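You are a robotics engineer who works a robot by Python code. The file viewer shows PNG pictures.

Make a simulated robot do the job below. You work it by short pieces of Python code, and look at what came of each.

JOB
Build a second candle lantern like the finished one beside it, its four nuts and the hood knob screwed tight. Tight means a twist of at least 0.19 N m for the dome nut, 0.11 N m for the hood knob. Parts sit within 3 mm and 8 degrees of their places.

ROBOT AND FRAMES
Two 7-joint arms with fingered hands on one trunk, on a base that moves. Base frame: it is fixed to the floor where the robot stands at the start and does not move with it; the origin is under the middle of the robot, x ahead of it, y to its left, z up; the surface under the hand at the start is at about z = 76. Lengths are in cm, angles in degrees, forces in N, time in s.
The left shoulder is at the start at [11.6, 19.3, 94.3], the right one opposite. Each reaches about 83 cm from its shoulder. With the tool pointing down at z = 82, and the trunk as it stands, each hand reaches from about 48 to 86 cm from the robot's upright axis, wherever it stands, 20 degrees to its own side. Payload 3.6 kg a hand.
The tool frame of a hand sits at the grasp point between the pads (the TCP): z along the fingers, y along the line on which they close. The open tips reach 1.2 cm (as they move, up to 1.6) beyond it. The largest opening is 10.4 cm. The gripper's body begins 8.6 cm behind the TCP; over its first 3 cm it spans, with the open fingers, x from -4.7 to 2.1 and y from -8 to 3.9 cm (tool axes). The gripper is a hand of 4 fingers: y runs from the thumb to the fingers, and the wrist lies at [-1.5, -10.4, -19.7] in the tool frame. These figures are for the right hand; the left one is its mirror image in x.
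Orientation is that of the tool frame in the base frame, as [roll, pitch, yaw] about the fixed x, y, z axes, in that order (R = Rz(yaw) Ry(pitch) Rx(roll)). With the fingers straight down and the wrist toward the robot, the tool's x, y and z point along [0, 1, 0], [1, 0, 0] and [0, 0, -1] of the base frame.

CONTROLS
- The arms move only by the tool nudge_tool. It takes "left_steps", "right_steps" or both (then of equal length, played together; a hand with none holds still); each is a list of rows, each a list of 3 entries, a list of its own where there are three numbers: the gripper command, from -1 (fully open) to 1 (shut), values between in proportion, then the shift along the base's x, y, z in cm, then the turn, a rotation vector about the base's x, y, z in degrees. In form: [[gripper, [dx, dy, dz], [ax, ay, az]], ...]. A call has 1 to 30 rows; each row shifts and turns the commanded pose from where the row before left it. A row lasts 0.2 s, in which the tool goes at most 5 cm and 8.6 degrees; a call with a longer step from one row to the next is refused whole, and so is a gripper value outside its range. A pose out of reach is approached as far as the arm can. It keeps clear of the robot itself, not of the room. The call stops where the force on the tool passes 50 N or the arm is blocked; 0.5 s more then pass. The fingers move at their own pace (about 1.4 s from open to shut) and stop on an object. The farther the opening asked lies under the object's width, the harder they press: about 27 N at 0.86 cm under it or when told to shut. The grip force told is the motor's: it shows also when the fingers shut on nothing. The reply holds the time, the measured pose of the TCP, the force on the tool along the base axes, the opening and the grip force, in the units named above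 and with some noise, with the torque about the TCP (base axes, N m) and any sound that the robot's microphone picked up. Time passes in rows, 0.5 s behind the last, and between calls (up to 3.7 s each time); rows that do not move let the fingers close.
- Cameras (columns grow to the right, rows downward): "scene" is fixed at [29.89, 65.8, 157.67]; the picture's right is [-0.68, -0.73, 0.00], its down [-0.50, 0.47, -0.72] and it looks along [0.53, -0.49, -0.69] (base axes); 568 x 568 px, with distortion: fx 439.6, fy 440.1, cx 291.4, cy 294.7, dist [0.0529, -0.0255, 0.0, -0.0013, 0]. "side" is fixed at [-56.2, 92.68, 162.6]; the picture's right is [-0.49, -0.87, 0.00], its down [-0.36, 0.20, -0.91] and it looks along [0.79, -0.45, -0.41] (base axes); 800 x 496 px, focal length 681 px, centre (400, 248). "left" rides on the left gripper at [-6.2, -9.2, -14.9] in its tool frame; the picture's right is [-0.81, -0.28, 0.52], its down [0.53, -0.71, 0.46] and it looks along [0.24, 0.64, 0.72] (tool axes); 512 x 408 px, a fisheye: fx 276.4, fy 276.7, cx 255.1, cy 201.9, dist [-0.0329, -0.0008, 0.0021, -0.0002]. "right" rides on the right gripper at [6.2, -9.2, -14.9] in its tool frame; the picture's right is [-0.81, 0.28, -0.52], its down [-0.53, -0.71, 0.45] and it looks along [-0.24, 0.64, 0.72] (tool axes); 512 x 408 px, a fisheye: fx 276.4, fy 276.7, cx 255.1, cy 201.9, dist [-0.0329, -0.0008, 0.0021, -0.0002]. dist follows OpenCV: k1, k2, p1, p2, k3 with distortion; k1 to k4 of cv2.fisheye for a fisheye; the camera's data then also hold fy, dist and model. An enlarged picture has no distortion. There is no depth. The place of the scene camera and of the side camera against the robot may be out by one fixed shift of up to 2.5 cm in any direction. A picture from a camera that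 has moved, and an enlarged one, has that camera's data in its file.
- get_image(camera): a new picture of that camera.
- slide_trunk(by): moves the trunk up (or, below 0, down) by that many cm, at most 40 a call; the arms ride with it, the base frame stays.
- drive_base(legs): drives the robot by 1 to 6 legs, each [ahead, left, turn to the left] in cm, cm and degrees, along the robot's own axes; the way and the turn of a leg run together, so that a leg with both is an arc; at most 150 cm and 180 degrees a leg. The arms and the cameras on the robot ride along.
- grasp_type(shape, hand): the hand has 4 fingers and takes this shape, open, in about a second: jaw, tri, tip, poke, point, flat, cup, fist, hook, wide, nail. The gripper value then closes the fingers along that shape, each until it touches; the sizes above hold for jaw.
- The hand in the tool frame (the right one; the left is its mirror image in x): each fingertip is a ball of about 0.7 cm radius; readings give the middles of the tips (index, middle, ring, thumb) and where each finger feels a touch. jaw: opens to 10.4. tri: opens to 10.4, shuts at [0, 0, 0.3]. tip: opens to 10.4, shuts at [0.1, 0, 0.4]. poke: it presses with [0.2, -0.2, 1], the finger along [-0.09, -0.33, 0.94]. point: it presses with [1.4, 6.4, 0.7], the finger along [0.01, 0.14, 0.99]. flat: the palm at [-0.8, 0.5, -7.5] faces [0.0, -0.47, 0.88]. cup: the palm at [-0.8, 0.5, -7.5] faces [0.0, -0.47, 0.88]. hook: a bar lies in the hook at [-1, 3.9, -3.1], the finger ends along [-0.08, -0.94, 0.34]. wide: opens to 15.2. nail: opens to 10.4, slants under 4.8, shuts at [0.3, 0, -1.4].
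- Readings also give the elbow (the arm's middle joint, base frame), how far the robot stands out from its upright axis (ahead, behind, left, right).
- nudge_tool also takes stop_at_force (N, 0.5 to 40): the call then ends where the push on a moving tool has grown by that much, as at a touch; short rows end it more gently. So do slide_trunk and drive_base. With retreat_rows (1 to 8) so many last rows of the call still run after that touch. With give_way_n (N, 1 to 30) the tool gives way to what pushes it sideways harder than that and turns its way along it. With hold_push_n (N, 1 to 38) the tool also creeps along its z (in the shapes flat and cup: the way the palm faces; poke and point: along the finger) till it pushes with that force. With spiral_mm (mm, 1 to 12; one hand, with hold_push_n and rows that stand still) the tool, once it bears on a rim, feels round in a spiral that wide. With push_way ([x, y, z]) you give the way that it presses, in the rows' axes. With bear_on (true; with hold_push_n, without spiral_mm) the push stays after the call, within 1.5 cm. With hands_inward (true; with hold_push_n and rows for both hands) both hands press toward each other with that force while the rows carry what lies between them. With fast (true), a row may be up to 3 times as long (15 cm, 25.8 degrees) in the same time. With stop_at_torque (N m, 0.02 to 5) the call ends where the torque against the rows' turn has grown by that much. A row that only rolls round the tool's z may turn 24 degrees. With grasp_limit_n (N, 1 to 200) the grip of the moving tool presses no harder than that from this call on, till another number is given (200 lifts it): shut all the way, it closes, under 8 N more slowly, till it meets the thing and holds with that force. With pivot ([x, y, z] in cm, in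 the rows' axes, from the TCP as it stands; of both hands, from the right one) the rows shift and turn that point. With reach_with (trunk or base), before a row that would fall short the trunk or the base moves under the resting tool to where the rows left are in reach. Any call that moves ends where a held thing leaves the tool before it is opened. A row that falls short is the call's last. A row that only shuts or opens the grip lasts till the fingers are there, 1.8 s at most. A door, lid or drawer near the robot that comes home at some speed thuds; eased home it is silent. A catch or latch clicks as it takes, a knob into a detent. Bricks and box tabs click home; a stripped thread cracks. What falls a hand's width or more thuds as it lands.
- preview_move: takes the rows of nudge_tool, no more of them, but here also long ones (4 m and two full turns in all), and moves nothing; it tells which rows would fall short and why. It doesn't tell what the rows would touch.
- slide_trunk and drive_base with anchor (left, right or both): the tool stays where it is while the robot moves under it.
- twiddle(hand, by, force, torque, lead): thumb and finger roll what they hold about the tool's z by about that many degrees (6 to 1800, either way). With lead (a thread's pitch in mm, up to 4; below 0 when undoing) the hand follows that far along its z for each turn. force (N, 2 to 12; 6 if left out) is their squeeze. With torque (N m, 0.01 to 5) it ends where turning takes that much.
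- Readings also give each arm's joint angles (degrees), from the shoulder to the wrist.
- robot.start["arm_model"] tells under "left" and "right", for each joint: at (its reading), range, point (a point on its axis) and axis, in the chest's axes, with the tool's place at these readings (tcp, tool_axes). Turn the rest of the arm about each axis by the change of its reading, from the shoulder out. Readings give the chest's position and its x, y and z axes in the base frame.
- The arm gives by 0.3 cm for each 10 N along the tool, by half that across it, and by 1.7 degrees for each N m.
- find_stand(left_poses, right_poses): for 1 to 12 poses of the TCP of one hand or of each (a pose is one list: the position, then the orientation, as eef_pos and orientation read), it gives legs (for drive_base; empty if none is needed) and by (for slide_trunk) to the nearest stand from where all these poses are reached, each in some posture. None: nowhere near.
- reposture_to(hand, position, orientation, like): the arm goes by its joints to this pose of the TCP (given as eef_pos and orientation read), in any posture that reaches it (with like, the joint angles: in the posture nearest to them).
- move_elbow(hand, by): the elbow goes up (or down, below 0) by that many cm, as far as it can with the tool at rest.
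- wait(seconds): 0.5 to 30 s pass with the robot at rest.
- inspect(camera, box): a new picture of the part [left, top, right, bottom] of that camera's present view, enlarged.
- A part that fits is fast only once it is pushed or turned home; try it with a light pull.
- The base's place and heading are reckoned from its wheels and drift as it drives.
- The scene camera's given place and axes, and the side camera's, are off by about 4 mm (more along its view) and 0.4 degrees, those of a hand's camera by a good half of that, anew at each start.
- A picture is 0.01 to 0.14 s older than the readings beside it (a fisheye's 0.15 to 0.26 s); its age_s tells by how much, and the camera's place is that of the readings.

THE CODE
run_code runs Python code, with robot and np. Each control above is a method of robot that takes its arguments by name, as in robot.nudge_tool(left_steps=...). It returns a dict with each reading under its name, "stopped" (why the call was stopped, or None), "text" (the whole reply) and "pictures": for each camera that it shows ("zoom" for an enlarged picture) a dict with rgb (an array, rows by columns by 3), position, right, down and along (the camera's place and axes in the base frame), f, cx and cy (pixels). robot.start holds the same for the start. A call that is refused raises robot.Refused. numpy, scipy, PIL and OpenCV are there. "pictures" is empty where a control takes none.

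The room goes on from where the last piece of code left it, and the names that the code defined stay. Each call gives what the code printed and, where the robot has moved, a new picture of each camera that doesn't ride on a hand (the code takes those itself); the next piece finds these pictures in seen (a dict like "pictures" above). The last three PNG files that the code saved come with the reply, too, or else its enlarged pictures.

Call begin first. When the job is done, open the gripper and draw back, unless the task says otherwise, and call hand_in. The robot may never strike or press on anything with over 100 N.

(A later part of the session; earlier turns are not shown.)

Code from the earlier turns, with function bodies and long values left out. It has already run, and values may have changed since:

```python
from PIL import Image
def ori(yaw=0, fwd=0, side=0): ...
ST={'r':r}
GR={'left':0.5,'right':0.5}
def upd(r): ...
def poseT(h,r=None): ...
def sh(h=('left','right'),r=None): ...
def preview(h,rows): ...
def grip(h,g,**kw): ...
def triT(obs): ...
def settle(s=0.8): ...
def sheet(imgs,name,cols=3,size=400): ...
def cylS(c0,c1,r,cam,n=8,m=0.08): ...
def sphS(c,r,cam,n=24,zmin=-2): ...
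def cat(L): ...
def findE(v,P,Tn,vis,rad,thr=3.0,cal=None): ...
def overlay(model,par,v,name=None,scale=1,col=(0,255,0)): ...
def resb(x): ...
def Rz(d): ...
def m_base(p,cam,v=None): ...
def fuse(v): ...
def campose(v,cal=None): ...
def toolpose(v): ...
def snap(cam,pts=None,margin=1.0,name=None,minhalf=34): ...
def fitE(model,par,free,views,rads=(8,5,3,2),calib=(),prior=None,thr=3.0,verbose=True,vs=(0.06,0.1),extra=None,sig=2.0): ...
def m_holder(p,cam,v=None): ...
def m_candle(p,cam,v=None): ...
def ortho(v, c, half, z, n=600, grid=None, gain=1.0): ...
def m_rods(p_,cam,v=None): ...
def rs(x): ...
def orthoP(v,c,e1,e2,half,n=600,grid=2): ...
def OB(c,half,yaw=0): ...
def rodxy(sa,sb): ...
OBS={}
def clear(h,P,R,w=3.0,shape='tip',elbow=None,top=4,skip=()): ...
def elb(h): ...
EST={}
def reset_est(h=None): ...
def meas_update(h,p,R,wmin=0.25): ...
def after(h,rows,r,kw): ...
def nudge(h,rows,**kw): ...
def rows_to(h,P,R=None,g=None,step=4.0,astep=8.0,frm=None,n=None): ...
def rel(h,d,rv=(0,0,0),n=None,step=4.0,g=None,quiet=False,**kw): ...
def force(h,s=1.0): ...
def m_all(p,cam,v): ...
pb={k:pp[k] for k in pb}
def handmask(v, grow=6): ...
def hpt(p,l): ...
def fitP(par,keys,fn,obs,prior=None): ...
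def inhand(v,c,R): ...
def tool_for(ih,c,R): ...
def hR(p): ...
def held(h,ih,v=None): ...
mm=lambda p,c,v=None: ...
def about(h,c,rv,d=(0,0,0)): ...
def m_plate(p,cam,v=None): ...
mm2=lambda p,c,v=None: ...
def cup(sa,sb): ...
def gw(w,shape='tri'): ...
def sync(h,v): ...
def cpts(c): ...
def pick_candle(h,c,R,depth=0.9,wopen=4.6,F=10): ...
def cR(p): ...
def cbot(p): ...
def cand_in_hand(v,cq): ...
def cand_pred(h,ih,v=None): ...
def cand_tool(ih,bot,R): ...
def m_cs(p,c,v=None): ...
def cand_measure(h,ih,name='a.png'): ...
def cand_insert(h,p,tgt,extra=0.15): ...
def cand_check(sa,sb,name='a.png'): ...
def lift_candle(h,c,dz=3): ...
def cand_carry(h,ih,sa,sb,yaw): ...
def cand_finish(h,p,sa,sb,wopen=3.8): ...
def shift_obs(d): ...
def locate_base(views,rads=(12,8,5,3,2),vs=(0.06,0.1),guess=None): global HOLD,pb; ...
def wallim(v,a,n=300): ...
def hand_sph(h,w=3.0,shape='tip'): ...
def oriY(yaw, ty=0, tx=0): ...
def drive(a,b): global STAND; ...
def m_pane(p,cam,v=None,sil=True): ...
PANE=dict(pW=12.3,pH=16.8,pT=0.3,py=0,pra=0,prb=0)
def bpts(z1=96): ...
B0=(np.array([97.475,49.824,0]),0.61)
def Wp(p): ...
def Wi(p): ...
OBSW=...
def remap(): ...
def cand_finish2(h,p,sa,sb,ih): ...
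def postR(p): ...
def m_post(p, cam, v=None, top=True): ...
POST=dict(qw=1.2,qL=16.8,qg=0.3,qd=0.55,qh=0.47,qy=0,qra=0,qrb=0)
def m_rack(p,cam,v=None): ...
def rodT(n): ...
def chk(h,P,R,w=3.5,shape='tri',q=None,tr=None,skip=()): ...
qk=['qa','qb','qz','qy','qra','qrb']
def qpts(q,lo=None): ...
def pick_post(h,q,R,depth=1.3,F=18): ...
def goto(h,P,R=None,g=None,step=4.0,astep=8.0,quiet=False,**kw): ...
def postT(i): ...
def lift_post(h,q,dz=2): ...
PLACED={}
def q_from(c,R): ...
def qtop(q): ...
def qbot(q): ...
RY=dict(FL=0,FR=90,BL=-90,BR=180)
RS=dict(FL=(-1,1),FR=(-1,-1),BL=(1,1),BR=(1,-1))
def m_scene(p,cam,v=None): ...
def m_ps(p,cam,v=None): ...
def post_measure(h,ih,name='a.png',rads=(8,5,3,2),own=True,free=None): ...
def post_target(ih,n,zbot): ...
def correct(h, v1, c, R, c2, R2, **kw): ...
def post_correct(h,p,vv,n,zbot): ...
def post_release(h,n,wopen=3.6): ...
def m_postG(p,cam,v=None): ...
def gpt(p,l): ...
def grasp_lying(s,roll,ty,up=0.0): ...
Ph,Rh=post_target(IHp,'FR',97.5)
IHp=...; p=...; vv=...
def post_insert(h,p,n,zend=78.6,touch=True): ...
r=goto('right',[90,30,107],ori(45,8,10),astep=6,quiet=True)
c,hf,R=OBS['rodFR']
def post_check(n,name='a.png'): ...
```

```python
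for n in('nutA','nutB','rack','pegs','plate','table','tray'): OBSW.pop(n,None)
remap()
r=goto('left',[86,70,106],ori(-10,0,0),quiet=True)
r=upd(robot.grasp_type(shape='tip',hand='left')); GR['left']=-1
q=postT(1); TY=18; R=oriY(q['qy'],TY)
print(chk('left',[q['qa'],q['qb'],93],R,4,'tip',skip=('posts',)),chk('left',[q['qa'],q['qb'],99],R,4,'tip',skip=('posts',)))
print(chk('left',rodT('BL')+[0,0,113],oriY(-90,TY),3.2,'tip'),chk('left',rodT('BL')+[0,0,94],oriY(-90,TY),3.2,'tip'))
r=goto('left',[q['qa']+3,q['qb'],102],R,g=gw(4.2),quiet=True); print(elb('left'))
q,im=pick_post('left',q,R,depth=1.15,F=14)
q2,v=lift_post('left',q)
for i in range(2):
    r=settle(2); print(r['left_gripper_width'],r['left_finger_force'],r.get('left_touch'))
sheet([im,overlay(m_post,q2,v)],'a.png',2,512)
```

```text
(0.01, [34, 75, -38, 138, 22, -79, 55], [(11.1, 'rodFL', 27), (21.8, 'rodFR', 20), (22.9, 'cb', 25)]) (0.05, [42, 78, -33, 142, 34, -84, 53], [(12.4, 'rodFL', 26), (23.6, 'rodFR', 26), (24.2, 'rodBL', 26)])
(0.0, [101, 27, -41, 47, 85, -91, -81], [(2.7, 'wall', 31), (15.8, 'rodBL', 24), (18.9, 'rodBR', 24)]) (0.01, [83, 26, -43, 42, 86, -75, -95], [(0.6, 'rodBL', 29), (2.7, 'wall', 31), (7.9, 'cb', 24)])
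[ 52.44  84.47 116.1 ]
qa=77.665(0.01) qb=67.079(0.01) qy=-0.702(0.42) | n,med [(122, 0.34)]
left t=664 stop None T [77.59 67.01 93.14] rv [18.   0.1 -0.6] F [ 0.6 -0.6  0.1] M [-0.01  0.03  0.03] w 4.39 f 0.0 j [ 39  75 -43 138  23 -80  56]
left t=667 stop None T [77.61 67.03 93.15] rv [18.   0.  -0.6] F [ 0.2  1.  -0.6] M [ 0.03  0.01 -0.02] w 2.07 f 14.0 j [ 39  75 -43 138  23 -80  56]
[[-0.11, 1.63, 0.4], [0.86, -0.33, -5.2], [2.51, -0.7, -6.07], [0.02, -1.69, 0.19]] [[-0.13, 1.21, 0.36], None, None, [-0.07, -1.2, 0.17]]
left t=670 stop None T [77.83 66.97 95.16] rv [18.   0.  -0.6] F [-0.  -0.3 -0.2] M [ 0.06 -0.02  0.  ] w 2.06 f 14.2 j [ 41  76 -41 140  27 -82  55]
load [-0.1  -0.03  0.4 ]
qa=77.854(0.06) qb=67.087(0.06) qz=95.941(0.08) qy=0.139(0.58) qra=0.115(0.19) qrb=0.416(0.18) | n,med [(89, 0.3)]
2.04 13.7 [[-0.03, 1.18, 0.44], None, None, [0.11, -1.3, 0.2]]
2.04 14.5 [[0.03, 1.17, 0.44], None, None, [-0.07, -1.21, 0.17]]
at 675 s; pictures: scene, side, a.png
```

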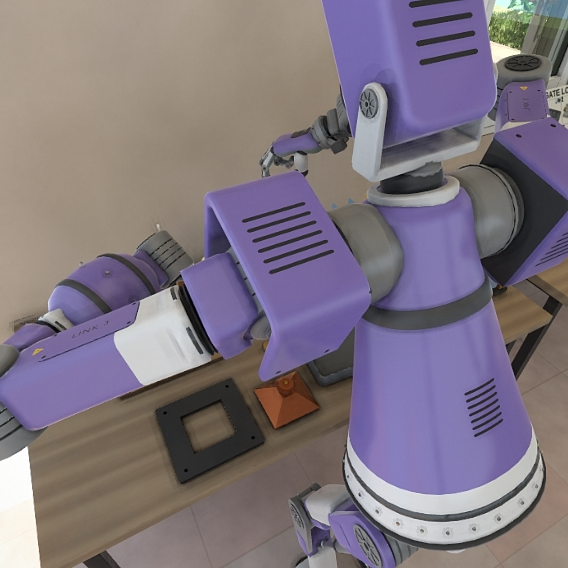

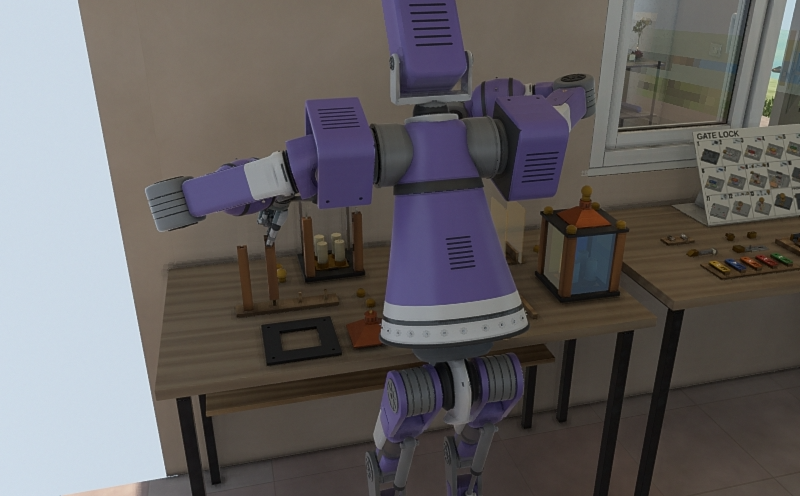

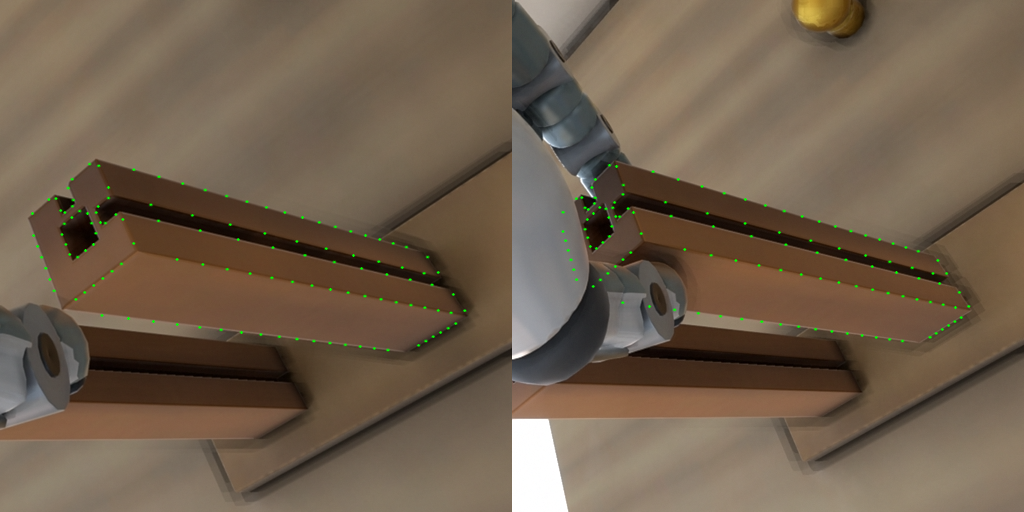

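```python
def own_post(h,ih):
    settle(); v0=snap(h); q=q_from(*held(h,ih,v0)); v=handmask(snap(h,qpts(q),1.5))
    q=fitE(m_post,q,qk,[v],rads=(10,6,4,2),vs=None,prior=dict(qz=0.1)); return inhand(v,qtop(q),postR(q)),overlay(m_post,q,v)
def go(h,P,R=None,**kw):
    r=goto(h,P,R,quiet=True,**kw)
    if r['stopped']: raise RuntimeError(r['stopped'])
    return r
IHp=inhand(v,qtop(q2),postR(q2))
go('left',EST['left'][0]+[0,0,2.5],None,step=0.4,stop_at_force=6)
IHp,im=own_post('left',IHp); print(ST['r'].get('left_touch'))
go('left',[82,67,101],None,step=0.8); go('left',[86,66,114],None,step=1.2); print(ST['r'].get('left_touch'))
P,R=post_target(IHp,'BL',97.5); print(chk('left',P,R,2,'tip'))
go('left',[96,62,115],R,step=1.0,astep=3.5); go('left',P,R,step=0.8); sh('left'); print(ST['r'].get('left_touch'),elb('left'))
O1=([99,30,105],ori(58,0,18)); O2=([88,41,106],ori(5,25,0))
print(chk('right',*O1),chk('right',*O2))
go('right',*O1); settle()
q=q_from(*held('left',IHp)); pts=qpts(q)+[[q['qa'],q['qb'],88]]
vA=snap('right',pts,2.5); vO=snap('left',pts,2.5)
sheet([overlay(m_ps,{**pb,**q},vA),overlay(m_ps,{**pb,**q},vO)],'a.png',2,512)
```

```text
qa=77.723(0.07) qb=67.089(0.07) qz=98.410(0.08) qy=0.744(0.58) qra=-0.299(0.20) qrb=0.600(0.18) | n,med [(88, 0.3)]
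[[0.02, 1.17, 0.4], None, None, [-0.15, -1.21, 0.25]]
[[0.04, 1.2, 0.36], None, None, [-0.01, -1.2, 0.22]]
(0.01, [102, 28, -42, 45, 87, -91, -82], [(2.8, 'wall', 31), (16.5, 'rodBL', 24), (19.9, 'rodBR', 24)])
left t=691 stop None T [104.33  55.84 113.88] rv [ 14.1 -14.7 -90. ] F [ 0.2 -0.  -0.5] M [0.04 0.   0.01] w 1.88 f 13.6 j [101  27 -40  47  85 -92 -81]
[[0.01, 1.19, 0.45], None, None, [0.02, -1.22, 0.31]] [ 72.97  68.21 122.31]
(0.0, [106, 38, -91, 75, 123, -42, -34], [(5.1, 'wall', 12), (13.2, 'rodBR', 24), (13.8, 'rodFR', 24)]) (0.0, [108, 17, -99, 121, 23, -96, 99], [(8.6, 'rodFR', 23), (15.7, 'rodFL', 24), (16.6, 'rodBR', 28)])
at 693 s; pictures: scene, side, a.png
```

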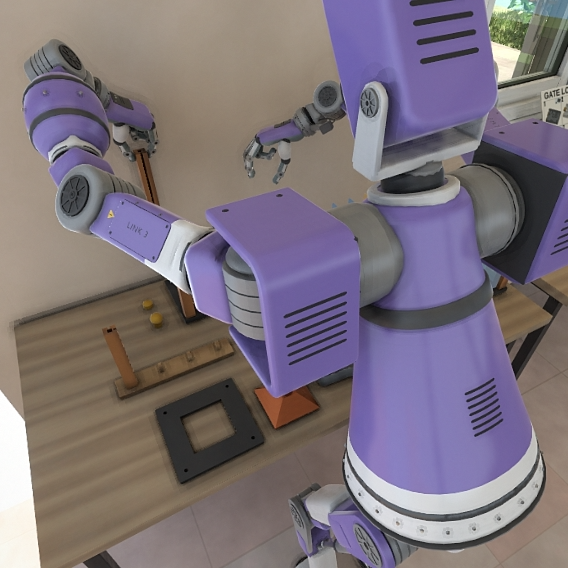

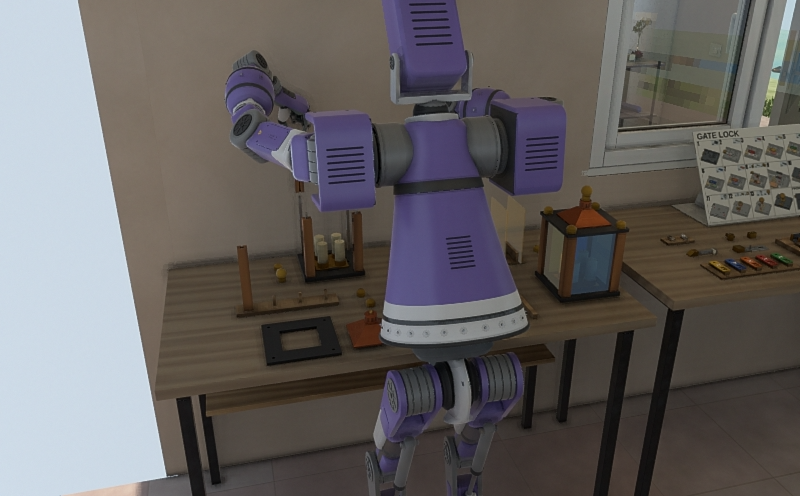

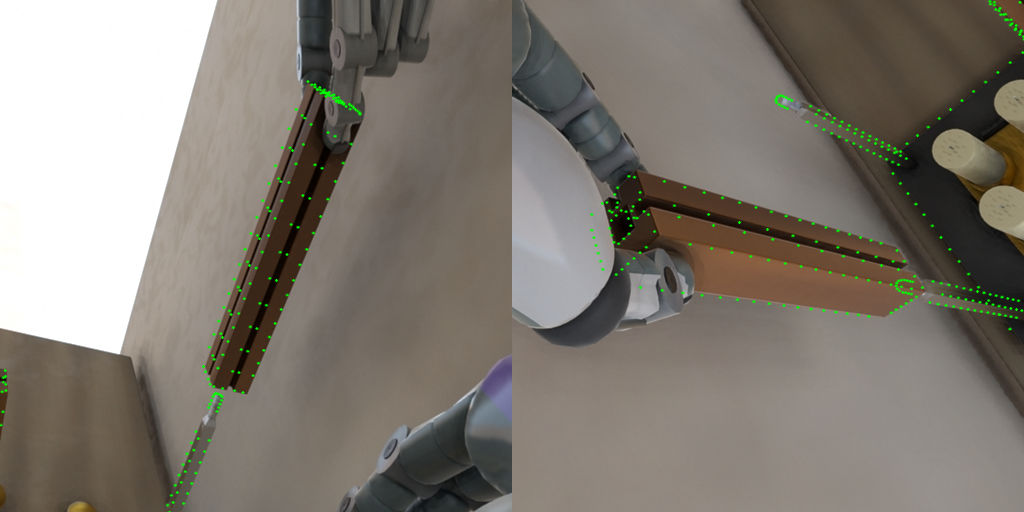

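```python
def post_align(h,ih,n):
    for i in range(4):
        p,ih,vv=post_measure(h,ih,rads=(10,6,4,2) if i==0 else (6,4,2))
        e=np.linalg.norm((qbot(p)-rodT(n))[:2]); dy=(p['qy']-pb['yaw']-RY[n]+180)%360-180
        if i>0 and e<0.1 and np.hypot(p['qra'],p['qrb'])<0.6 and abs(dy)<1.5: break
        post_correct(h,p,vv,n,96.8)
    print(rodT(n)); return p,ih
p,IHp=post_align('left',IHp,'BL')
ok=post_insert('left',p,'BL',zend=78.3,touch=False); print(ok,ST['r'].get('left_touch'))
settle(); snap('right',[[104,56,77],[104,56,102]],4,'b.png');
```

```text
qa=104.508(0.04) qb=55.731(0.05) qz=114.477(0.05) qy=-91.287(0.58) qra=0.170(0.16) qrb=-0.312(0.13) | n,med [(288, 0.38), (160, 0.25)]
top [104.51  55.73 114.48] bottom [104.6   55.78  97.48]
correct [ 0.1   0.17 -0.68] [-0.17  0.31  1.39]
qa=104.685(0.04) qb=55.931(0.05) qz=113.850(0.05) qy=-90.078(0.57) qra=-0.162(0.16) qrb=-0.096(0.13) | n,med [(280, 0.37), (161, 0.24)]
top [104.69  55.93 113.85] bottom [104.71  55.88  96.85]
correct [-0.08 -0.03 -0.05] [0.16 0.1  0.18]
qa=104.676(0.04) qb=55.946(0.05) qz=113.844(0.05) qy=-90.089(0.58) qra=-0.181(0.16) qrb=-0.139(0.13) | n,med [(283, 0.39), (163, 0.25)]
top [104.68  55.95 113.84] bottom [104.72  55.89  96.84]
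correct [-0.07 -0.04 -0.04] [0.18 0.14 0.19]
qa=104.545(0.04) qb=55.850(0.05) qz=113.717(0.05) qy=-91.524(0.58) qra=0.927(0.16) qrb=-0.153(0.13) | n,med [(290, 0.36), (161, 0.28)]
top [104.55  55.85 113.72] bottom [104.59  56.12  96.72]
correct [0.06 0.04 0.08] [-0.93  0.14  1.62]
[104.61  55.9    0.  ]
left t=704 stop None T [104.49  55.92 109.36] rv [ 13.1 -14.5 -86.9] F [ 0.6  0.9 -0.3] M [-0.    0.05 -0.03] w 1.91 f 14.0 j [ 95  29 -41  52  86 -86 -78]
left t=710 stop None T [104.58  55.96  94.57] rv [ 13.1 -14.6 -86.9] F [-0.6  2.4  0.4] M [ 0.02  0.01 -0.03] w 1.9 f 14.7 j [ 82  27 -40  46  84 -75 -91]
foot at 78.14483000068768
True [[0.06, 1.11, 0.38], None, None, [0.01, -1.33, 0.36]]
at 711 s; pictures: scene, side, a.png, b.png
```

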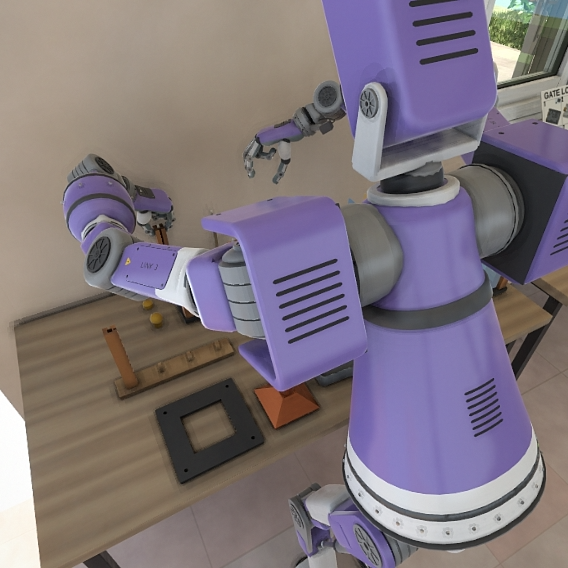

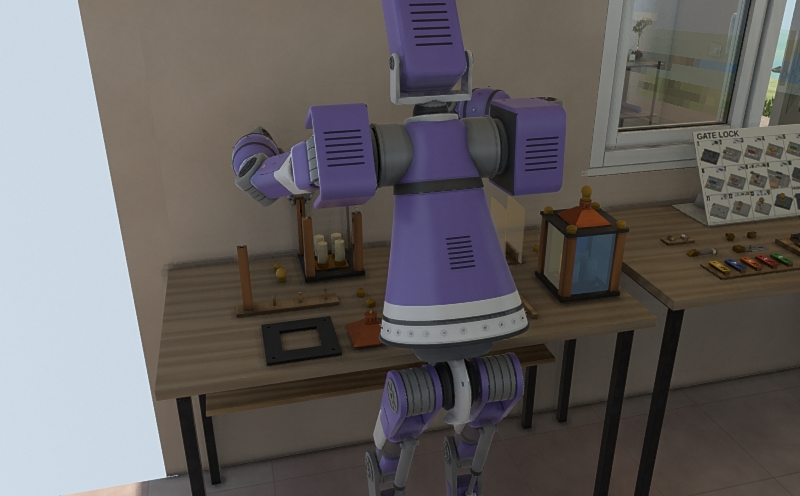

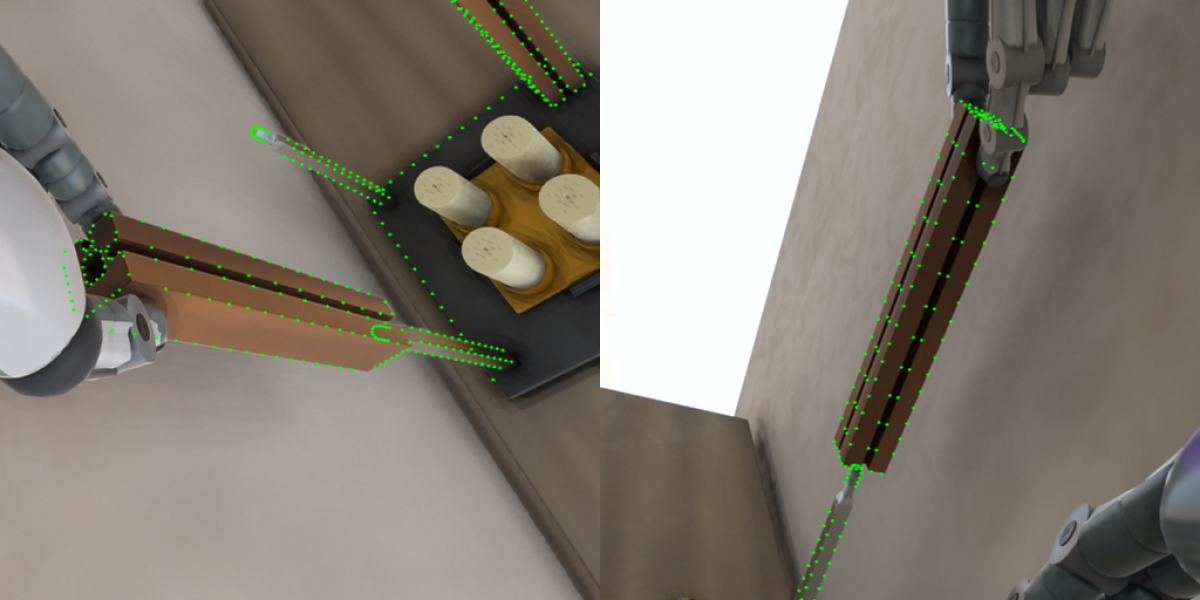

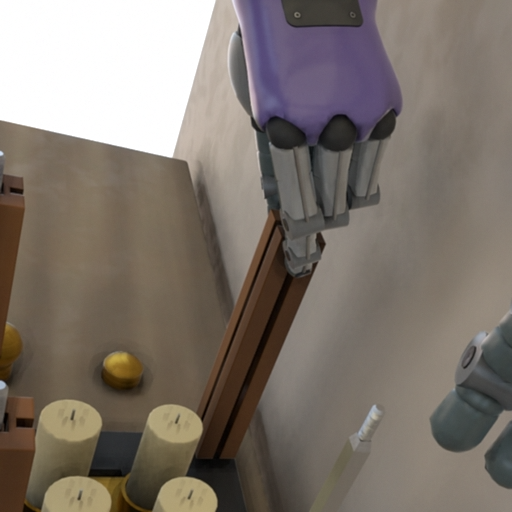

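```python
def post_align(h,ih,n):
    for i in range(4):
        p,ih,vv=post_measure(h,ih,rads=(10,6,4,2) if i==0 else (6,4,2))
        e=np.linalg.norm((qbot(p)-rodT(n))[:2]); dy=(p['qy']-pb['yaw']-RY[n]+180)%360-180
        if i==3 or (i>0 and e<0.14 and np.hypot(p['qra'],p['qrb'])<0.7 and abs(dy)<1.8): break
        post_correct(h,p,vv,n,96.8)
    print(rodT(n)); return p,ih
post_release('left','BL')
go('left',[95,66,107],ori(-45,5,-8)); post_check('BL')
OBSW['posts']=(Wi([77.8,73.7,85]),[1.3,1.3,9]); remap()
q=postT(0); R=oriY(90+q['qy'],TY)
go('left',[88,72,108],ori(10))
print(chk('left',[q['qa'],q['qb'],102],R,4,'tip'),chk('left',[q['qa'],q['qb'],93],R,4,'tip',skip=('posts',)))
print(preview('left',rows_to('left',[q['qa'],q['qb'],102],R))['text'])
```

```text
qa=104.620(0.01) qb=55.879(0.02) qz=94.491(0.03) qy=-88.791(0.42) | n,med [(166, 0.28), (196, 0.41)]
[104.61  55.9    0.  ]
(0.0, [127, 62, -118, 110, 78, -113, 128], [(7.0, 'posts', 24), (18.0, 'rodFL', 22), (19.0, 'wall', 0)]) (0.0, [95, 62, -94, 106, 62, -113, 128], [(10.0, 'rodFL', 0), (17.0, 'rodBL', 0), (19.0, 'wall', 0)])
every row is in reach
left fingertips at the last pose, as now bent (base frame): [[94.3, 54.3, 101.6], [94.3, 51.3, 106.7], [92.9, 51.2, 108.0], [92.9, 49.1, 101.7]]
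at 720 s; pictures: scene, side, a.png
```

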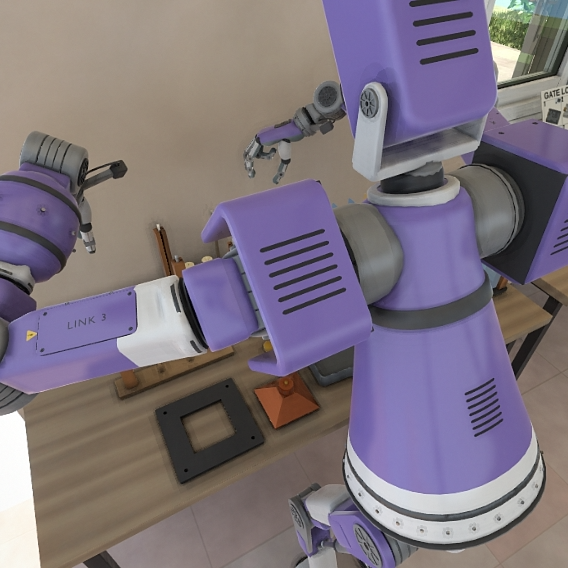

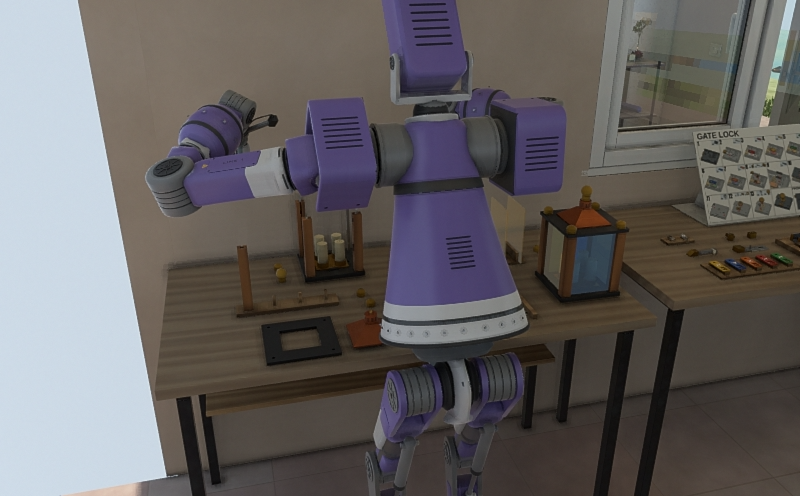

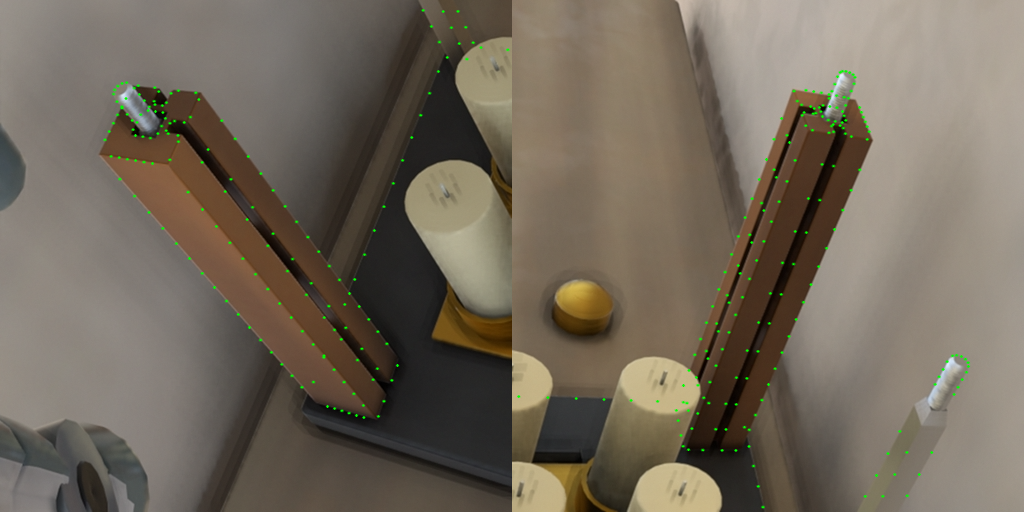

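```python
O1=([98,21,105],ori(58,0,18)); print(chk('right',*O1)); go('right',*O1)
go('left',[q['qa'],q['qb'],102],R,g=gw(4.2),astep=6); print(elb('left'))
q,im=pick_post('left',q,R,depth=1.15,F=14)
q2,v=lift_post('left',q)
IHp=inhand(v,qtop(q2),postR(q2))
go('left',EST['left'][0]+[0,0,2.5],None,step=0.4,stop_at_force=6)
IHp,im2=own_post('left',IHp); print(ST['r'].get('left_touch'))
sheet([im,im2],'a.png',2,512)
```

```text
(0.0, [103, 47, -86, 75, 128, -50, -44], [(6.0, 'wall', 12), (12.0, 'modeltop', 40), (12.3, 'panes', 23)])
[ 61.11  81.74 127.29]
qa=77.854(0.01) qb=73.666(0.01) qy=-2.046(0.47) | n,med [(134, 0.47)]
left t=730 stop None T [77.93 73.71 93.22] rv [14.3 13.9 88. ] F [-0.4 -0.3 -0.4] M [0.02 0.01 0.02] w 4.31 f 0.1 j [ 116   58 -121  106   72 -103  133]
left t=732 stop None T [77.92 73.7  93.21] rv [14.3 13.9 88. ] F [ 0.8  0.1 -0.8] M [0.02 0.01 0.02] w 1.98 f 13.8 j [ 116   58 -121  106   72 -103  133]
[[-0.04, 1.6, 0.41], [0.84, -0.29, -5.3], [2.42, -0.7, -6.09], [0.01, -1.72, 0.22]] [[-0.07, 1.14, 0.39], None, None, [0.05, -1.33, 0.16]]
left t=736 stop None T [77.95 73.71 95.12] rv [14.3 13.9 88. ] F [0.4 0.6 0.9] M [ 0.01 -0.04 -0.04] w 1.98 f 13.0 j [ 118   59 -120  107   73 -105  132]
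load [ 0.28 -1.89  0.1 ]
qa=77.880(0.06) qb=73.679(0.06) qz=95.902(0.07) qy=0.446(0.62) qra=0.164(0.17) qrb=0.078(0.18) | n,med [(107, 0.37)]
qa=77.909(0.06) qb=73.779(0.06) qz=98.385(0.07) qy=-0.300(0.63) qra=-0.687(0.18) qrb=-0.131(0.18) | n,med [(107, 0.33)]
[[0.01, 1.08, 0.38], None, None, [0.07, -1.32, 0.19]]
at 739 s; pictures: scene, side, a.png
```

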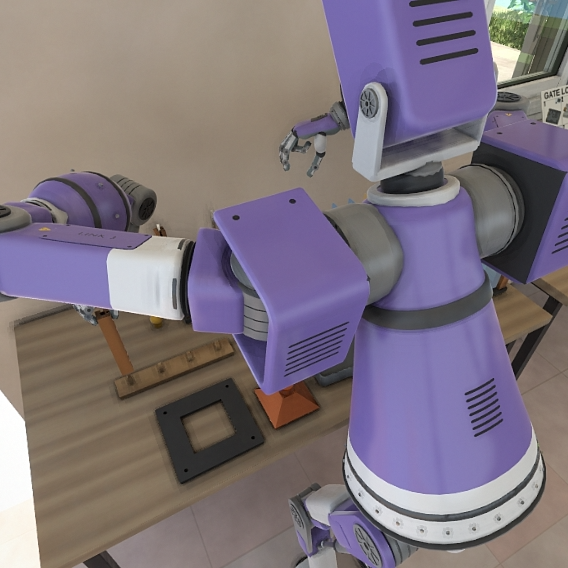

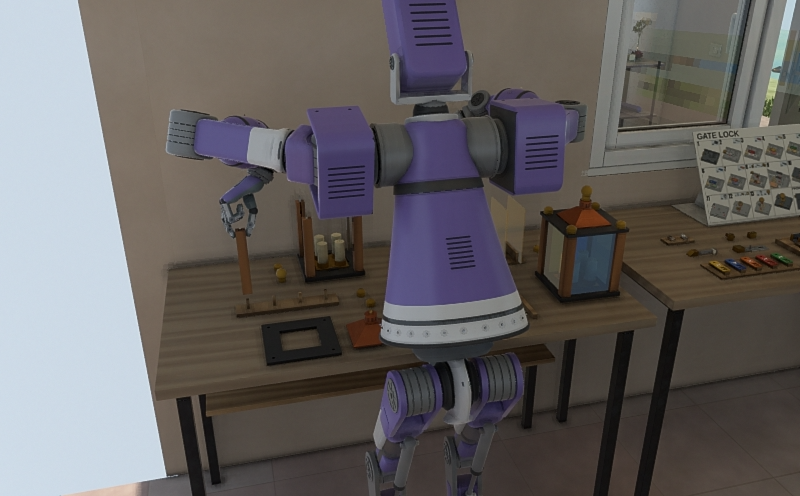

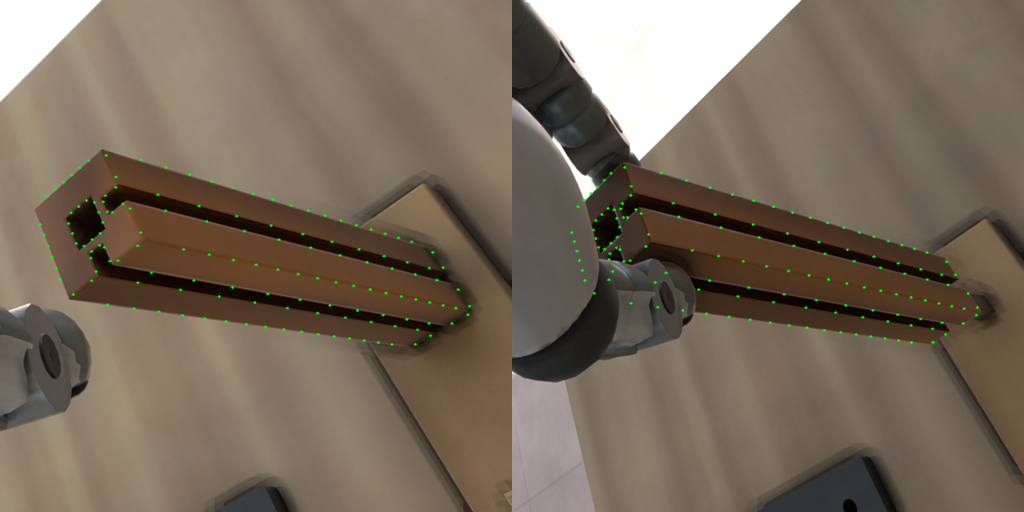

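```python
def carry(h,ih,top,yaw,**kw):
    P,R=tool_for(ih,top,Rz(yaw)); go(h,P,R,**kw)
carry('left',IHp,[80,73.7,103],-10,step=0.8,astep=3.5)
carry('left',IHp,[86,73,110],-70,step=1.0,astep=3.5)
carry('left',IHp,[90,68,116],-120,step=1.0,astep=3.5); print(ST['r'].get('left_touch'))
P,R=post_target(IHp,'BR',97.5); print(chk('left',P,R,2,'tip'))
carry('left',IHp,[99,49,116],-179,step=1.0,astep=3.5)
go('left',P,R,step=0.8); print(ST['r'].get('left_touch'),elb('left'))
p,IHp=post_align('left',IHp,'BR')
```

```text
[[0.06, 1.09, 0.41], None, None, [0.0, -1.33, 0.14]]
(0.0, [119, 23, -92, 52, 123, -65, -72], [(2.7, 'wall', 31), (16.5, 'rodBR', 24), (19.5, 'rodBL', 23)])
[[0.06, 1.1, 0.42], None, None, [0.03, -1.29, 0.27]] [ 73.59  64.16 129.25]
qa=104.708(0.03) qb=42.149(0.04) qz=114.592(0.03) qy=-181.380(0.68) qra=-0.724(0.17) qrb=-0.229(0.15) | n,med [(461, 0.26), (304, 0.3)]
top [104.71  42.15 114.59] bottom [104.78  41.93  97.59]
correct [-0.08  0.16 -0.79] [0.72 0.24 1.48]
qa=104.688(0.03) qb=42.309(0.04) qz=113.804(0.03) qy=179.768(0.67) qra=0.190(0.18) qrb=0.222(0.15) | n,med [(453, 0.27), (296, 0.3)]
top [104.69  42.31 113.8 ] bottom [104.62  42.37  96.8 ]
[104.63  42.3    0.  ]
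at 758 s; pictures: scene, side, a.png
```

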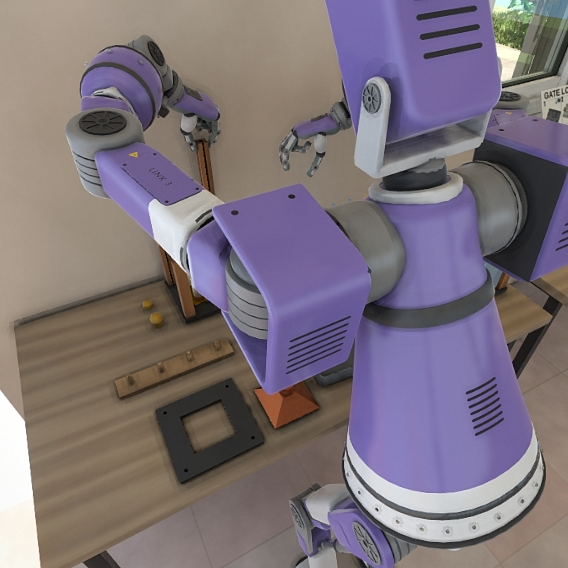

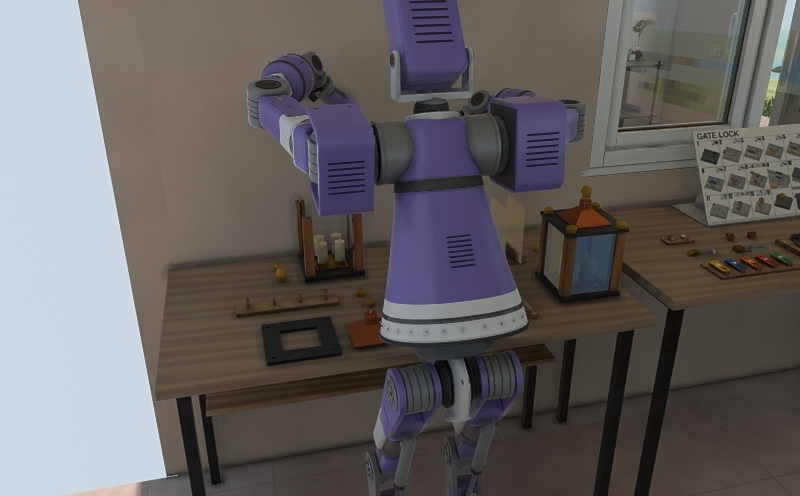

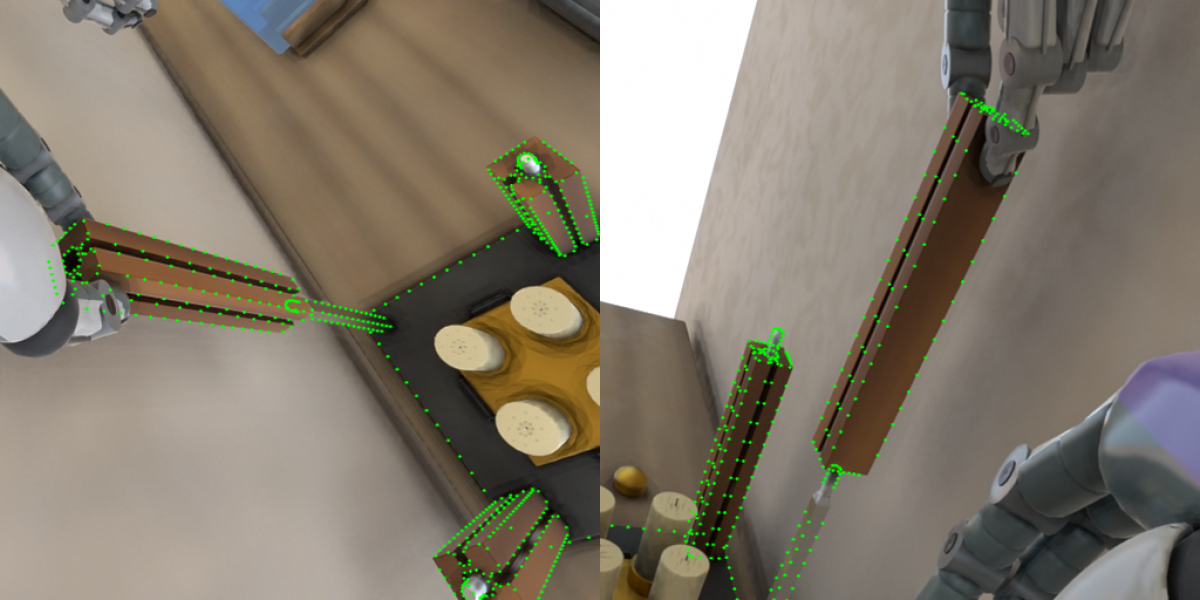

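```python
ok=post_insert('left',p,'BR',zend=78.2,touch=False); assert ok
post_release('left','BR')
go('left',[95,66,107],ori(-45,5,-8)); post_check('BR')
USEH=False
m_base_old=m_base
def locate_base(views,rads=(12,8,5,3,2),vs=(0.06,0.1),guess=None,model=None):
    global pb
    m=model or m_scene; p=dict(pb); p.update(guess or {})
    p=fitE(m,p,['a','b','yaw'],views,rads=rads,vs=vs); pb=p
    for n,(sa,sb) in RS.items():
        c,hf,_=OBS['rod'+n]; OBS['rod'+n]=OB([*rodxy(sa,sb),c[2]],hf,pb['yaw'])
    OBS.pop('cb',None); remap()
    return [overlay(m,p,v) for v in views]
OBSW.pop('posts'); remap()
panepts=[Wp([a,b,z]) for a in(83.5,96.5) for b in(-4,12) for z in(77,93.5)]
VP=[]
for P,R in [([92,10,110],ori(-20,5,-10)),([96,-6,110],ori(35,0,0))]:
    c=chk('right',P,R); print(c); assert c[2][0][0]>3
    go('right',P,R); settle(); print(elb('right')); VP.append(snap('right',panepts,1.5))
panes=[]
for b in(11.95,6.65,1.45,-3.8):
    c=Wp([90,b,93.3]); panes.append(dict(PANE,pa=c[0],pb=c[1],pz=93.3,py=pb['yaw']-B0[1]))
sheet([overlay(lambda p,c,v=None:sum([m_pane(q,c) for q in panes],[]),{},v) for v in VP],'b.png',2,512)
```

```text
left t=763 stop None T [104.58  42.31 109.16] rv [ 14.2 -13.8 -88.8] F [ 0.6 -0.9 -1.1] M [-0.01  0.01  0.02] w 1.97 f 14.3 j [114  24 -94  54 121 -60 -72]
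left t=770 stop None T [104.46  42.34  94.22] rv [ 14.2 -13.8 -88.8] F [-0.1  0.6 -1.5] M [-0.01 -0.   -0.02] w 1.89 f 13.9 j [ 99  20 -94  48 121 -49 -82]
foot at 78.02146828048586
qa=104.624(0.01) qb=42.340(0.02) qz=94.520(0.02) qy=179.036(0.51) | n,med [(218, 0.53), (219, 0.35)]
[104.63  42.3    0.  ]
(0.0, [132, 55, -110, 117, 54, -82, 82], [(11.8, 'wall', 30), (15.2, 'panes', 23), (20.3, 'modeltop', 40)])
[ 62.23  -7.57 130.97]
(0.0, [125, 64, -103, 65, 119, -63, -40], [(7.3, 'wall', 30), (15.6, 'panes', 24), (16.9, 'modeltop', 37)])
[ 59.54  -9.94 128.21]
at 783 s; pictures: scene, side, a.png, b.png
```

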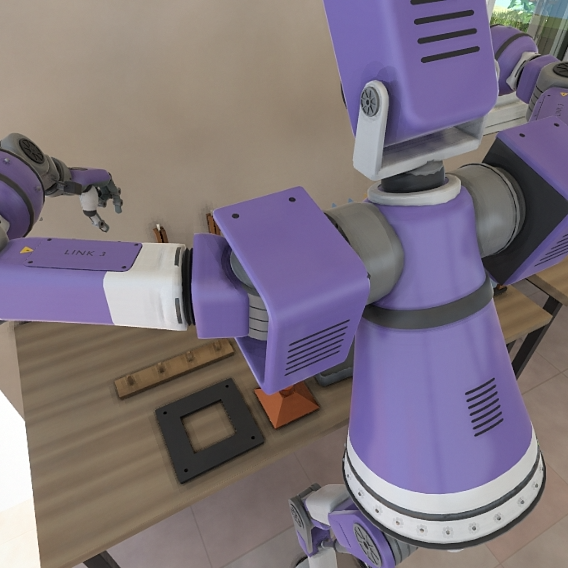

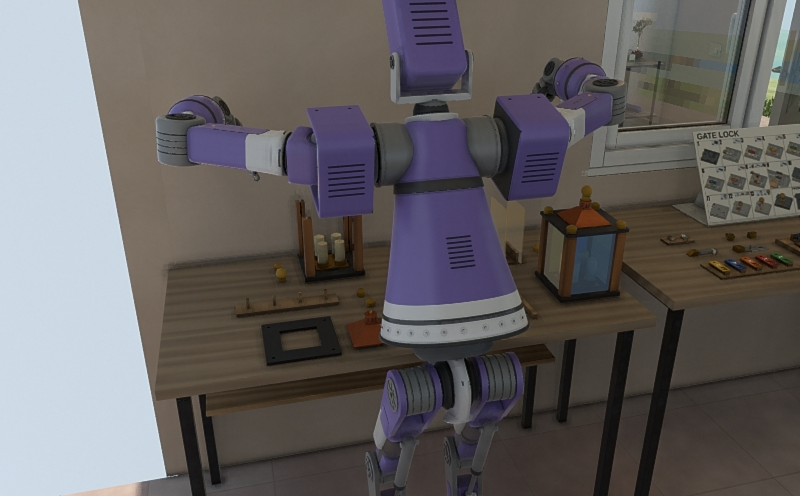

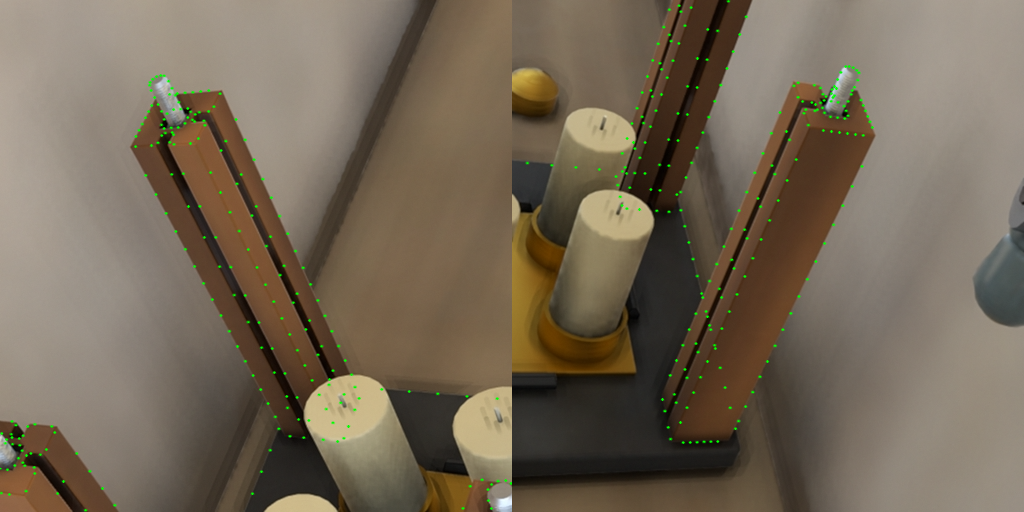

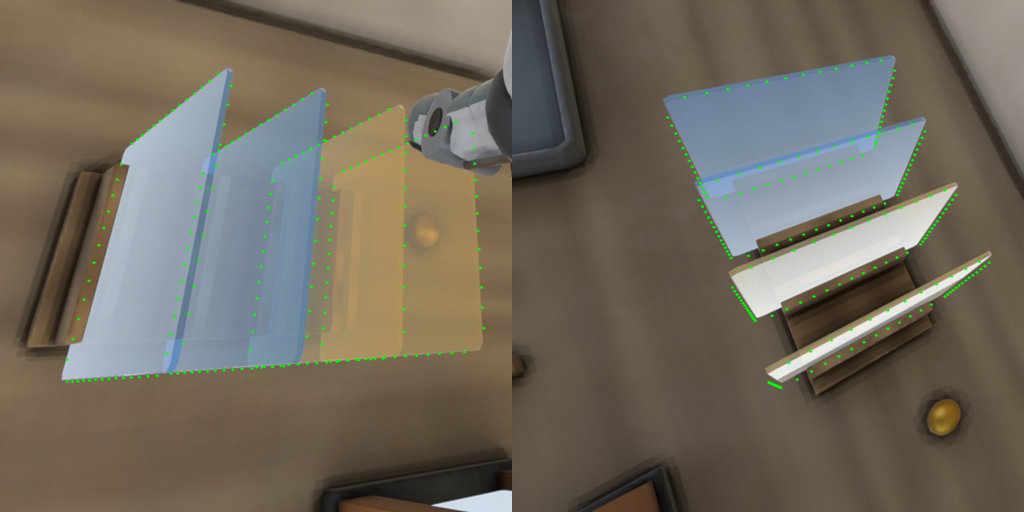

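```python
pp=dict(PANE,pz=93.4,pa=panes[0]['pa'],py=-0.5,pH=16.5,pW=12.2)
for i,q in enumerate(panes): pp['pb%d'%i]=q['pb']+0.1; pp['pra%d'%i]=0
def m_panes(p,cam,v=None): return sum([m_pane(dict(p,pb=p['pb%d'%i],pra=p['pra%d'%i]),cam) for i in range(4)],[])
fr=['pa','py','pz']+['pb%d'%i for i in range(4)]
pp=fitE(m_panes,pp,fr,VP,rads=(10,7,5),verbose=False)
pp=fitE(m_panes,pp,fr+['pra%d'%i for i in range(4)]+['pW','pH'],VP,rads=(6,4,3,2))
sheet([overlay(m_panes,pp,v,scale=1.4) for v in VP],'a.png',2,716)
for lab,P,R in [('p0',[90.3,11.3,92.5],oriY(90,0)),('p1',[90.3,6,92.5],oriY(90,0)),('p2',[90.3,0.8,92.5],oriY(90,0)),('p3',[90.3,-4.4,92.5],oriY(90,0)),('p3 t',[90.3,-4.4,92.5],oriY(90,-20)),('p2 t',[90.3,0.8,92.5],oriY(90,-20)),('p3 t hi',[90.3,-4.4,112],oriY(90,-20)),
   ('back',[104.6,49.1,111],oriY(0,0)),('back lo',[104.6,49.1,93],oriY(0,0)),('front',[91,49.1,111],oriY(0,0)),('left',[97.8,55.9,111],oriY(90,-20)),('left lo',[97.8,55.9,93],oriY(90,-20)),('right',[97.8,42.3,111],oriY(90,-20)),('right lo',[97.8,42.3,93],oriY(90,-20))]:
    print(lab,R[:,2],chk('right',P,R,1.5,'tri',[115,40,-90,80,110,-60,-30],skip=('panes',)))
```

```text
pa=89.945(0.07) py=-0.381(0.18) pz=93.212(0.15) pb0=11.604(0.06) pb1=6.066(0.06) pb2=0.811(0.07) pb3=-4.427(0.08) pra0=0.403(0.27) pra1=0.640(0.20) pra2=1.478(0.20) pra3=1.090(0.21) pW=12.091(0.07) pH=15.133(0.14) | n,med [(175, 0.38), (166, 0.3)]
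p0 [ 0.  0. -1.] (0.0, [94, 51, -88, 72, 121, -68, -81], [(8.2, 'modeltop', 38), (11.5, 'modelhood', 37), (11.9, 'model', 37)])
p1 [ 0.  0. -1.] (0.0, [94, 53, -87, 64, 124, -73, -89], [(6.7, 'modeltop', 38), (10.6, 'modelhood', 37), (11.7, 'model', 37)])
p2 [ 0.  0. -1.] (0.0, [94, 53, -86, 54, 125, -79, -98], [(6.0, 'modeltop', 38), (10.3, 'modelhood', 37), (11.5, 'model', 8)])
p3 [ 0.  0. -1.] (0.0, [94, 50, -86, 37, 126, -87, -108], [(6.0, 'modeltop', 38), (10.5, 'modelhood', 37), (11.3, 'model', 8)])
p3 t [ 0.34 -0.   -0.94] (0.01, [88, 67, -83, 66, 131, -63, -115], [(2.5, 'modeltop', 37), (6.5, 'modelhood', 0), (7.0, 'model', 0)])
p2 t [ 0.34 -0.   -0.94] (0.01, [89, 68, -84, 77, 127, -56, -106], [(3.0, 'modeltop', 37), (6.5, 'modelhood', 0), (7.0, 'model', 0)])
p3 t hi [ 0.34 -0.   -0.94] (0.01, [112, 70, -80, 71, 124, -83, -95], [(16.3, 'modeltop', 37), (16.6, 'wall', 32), (18.5, 'model', 24)])
back [ 0.  0. -1.] (0.0, [121, -18, -105, 30, 83, -65, 53], [(-0.4, 'wall', 30), (14.4, 'rodBL', 24), (14.4, 'rodBR', 28)])
back lo [ 0.  0. -1.] (0.22, [97, -21, -91, 22, 51, -55, 55], [(-0.4, 'wall', 30), (2.4, 'rodBR', 33), (4.0, 'rodBL', 24)])
front [ 0.  0. -1.] (0.0, [130, -1, -102, 84, 74, -77, 89], [(13.2, 'wall', 30), (14.4, 'rodFL', 24), (14.5, 'rodFR', 28)])
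left [ 0.34 -0.   -0.94] (0.01, [116, -7, -89, 50, 102, -53, -42], [(9.7, 'wall', 32), (14.3, 'rodFL', 24), (14.7, 'rodBL', 28)])
left lo [ 0.34 -0.   -0.94] (0.0, [97, -10, -95, 43, 96, -39, -50], [(3.0, 'rodFL', 8), (3.8, 'rodBL', 33), (6.8, 'cb', 23)])
right [ 0.34 -0.   -0.94] (0.0, [116, 18, -89, 75, 102, -53, -43], [(9.5, 'wall', 32), (14.2, 'rodFR', 24), (14.7, 'rodBR', 28)])
right lo [ 0.34 -0.   -0.94] (0.01, [99, 16, -96, 70, 94, -38, -49], [(3.0, 'rodFR', 8), (3.8, 'rodBR', 33), (6.6, 'cb', 24)])
at 783 s; pictures: a.png
```

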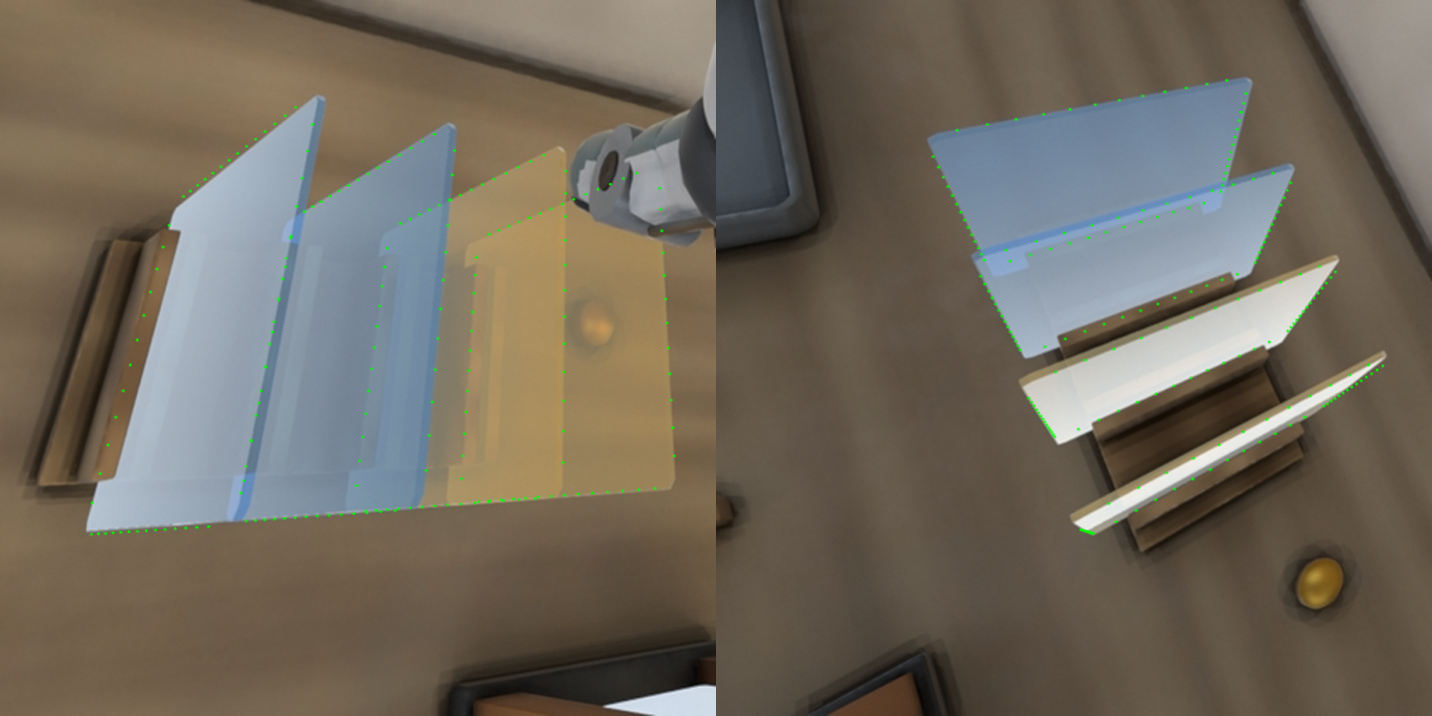

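```python
for c in ['scene','side']:
    r=robot.get_image(camera=c); Image.fromarray(r['pictures'][c]['rgb']).save(c+'.png')
```

```text
at 783 s; pictures: scene.png, side.png
```

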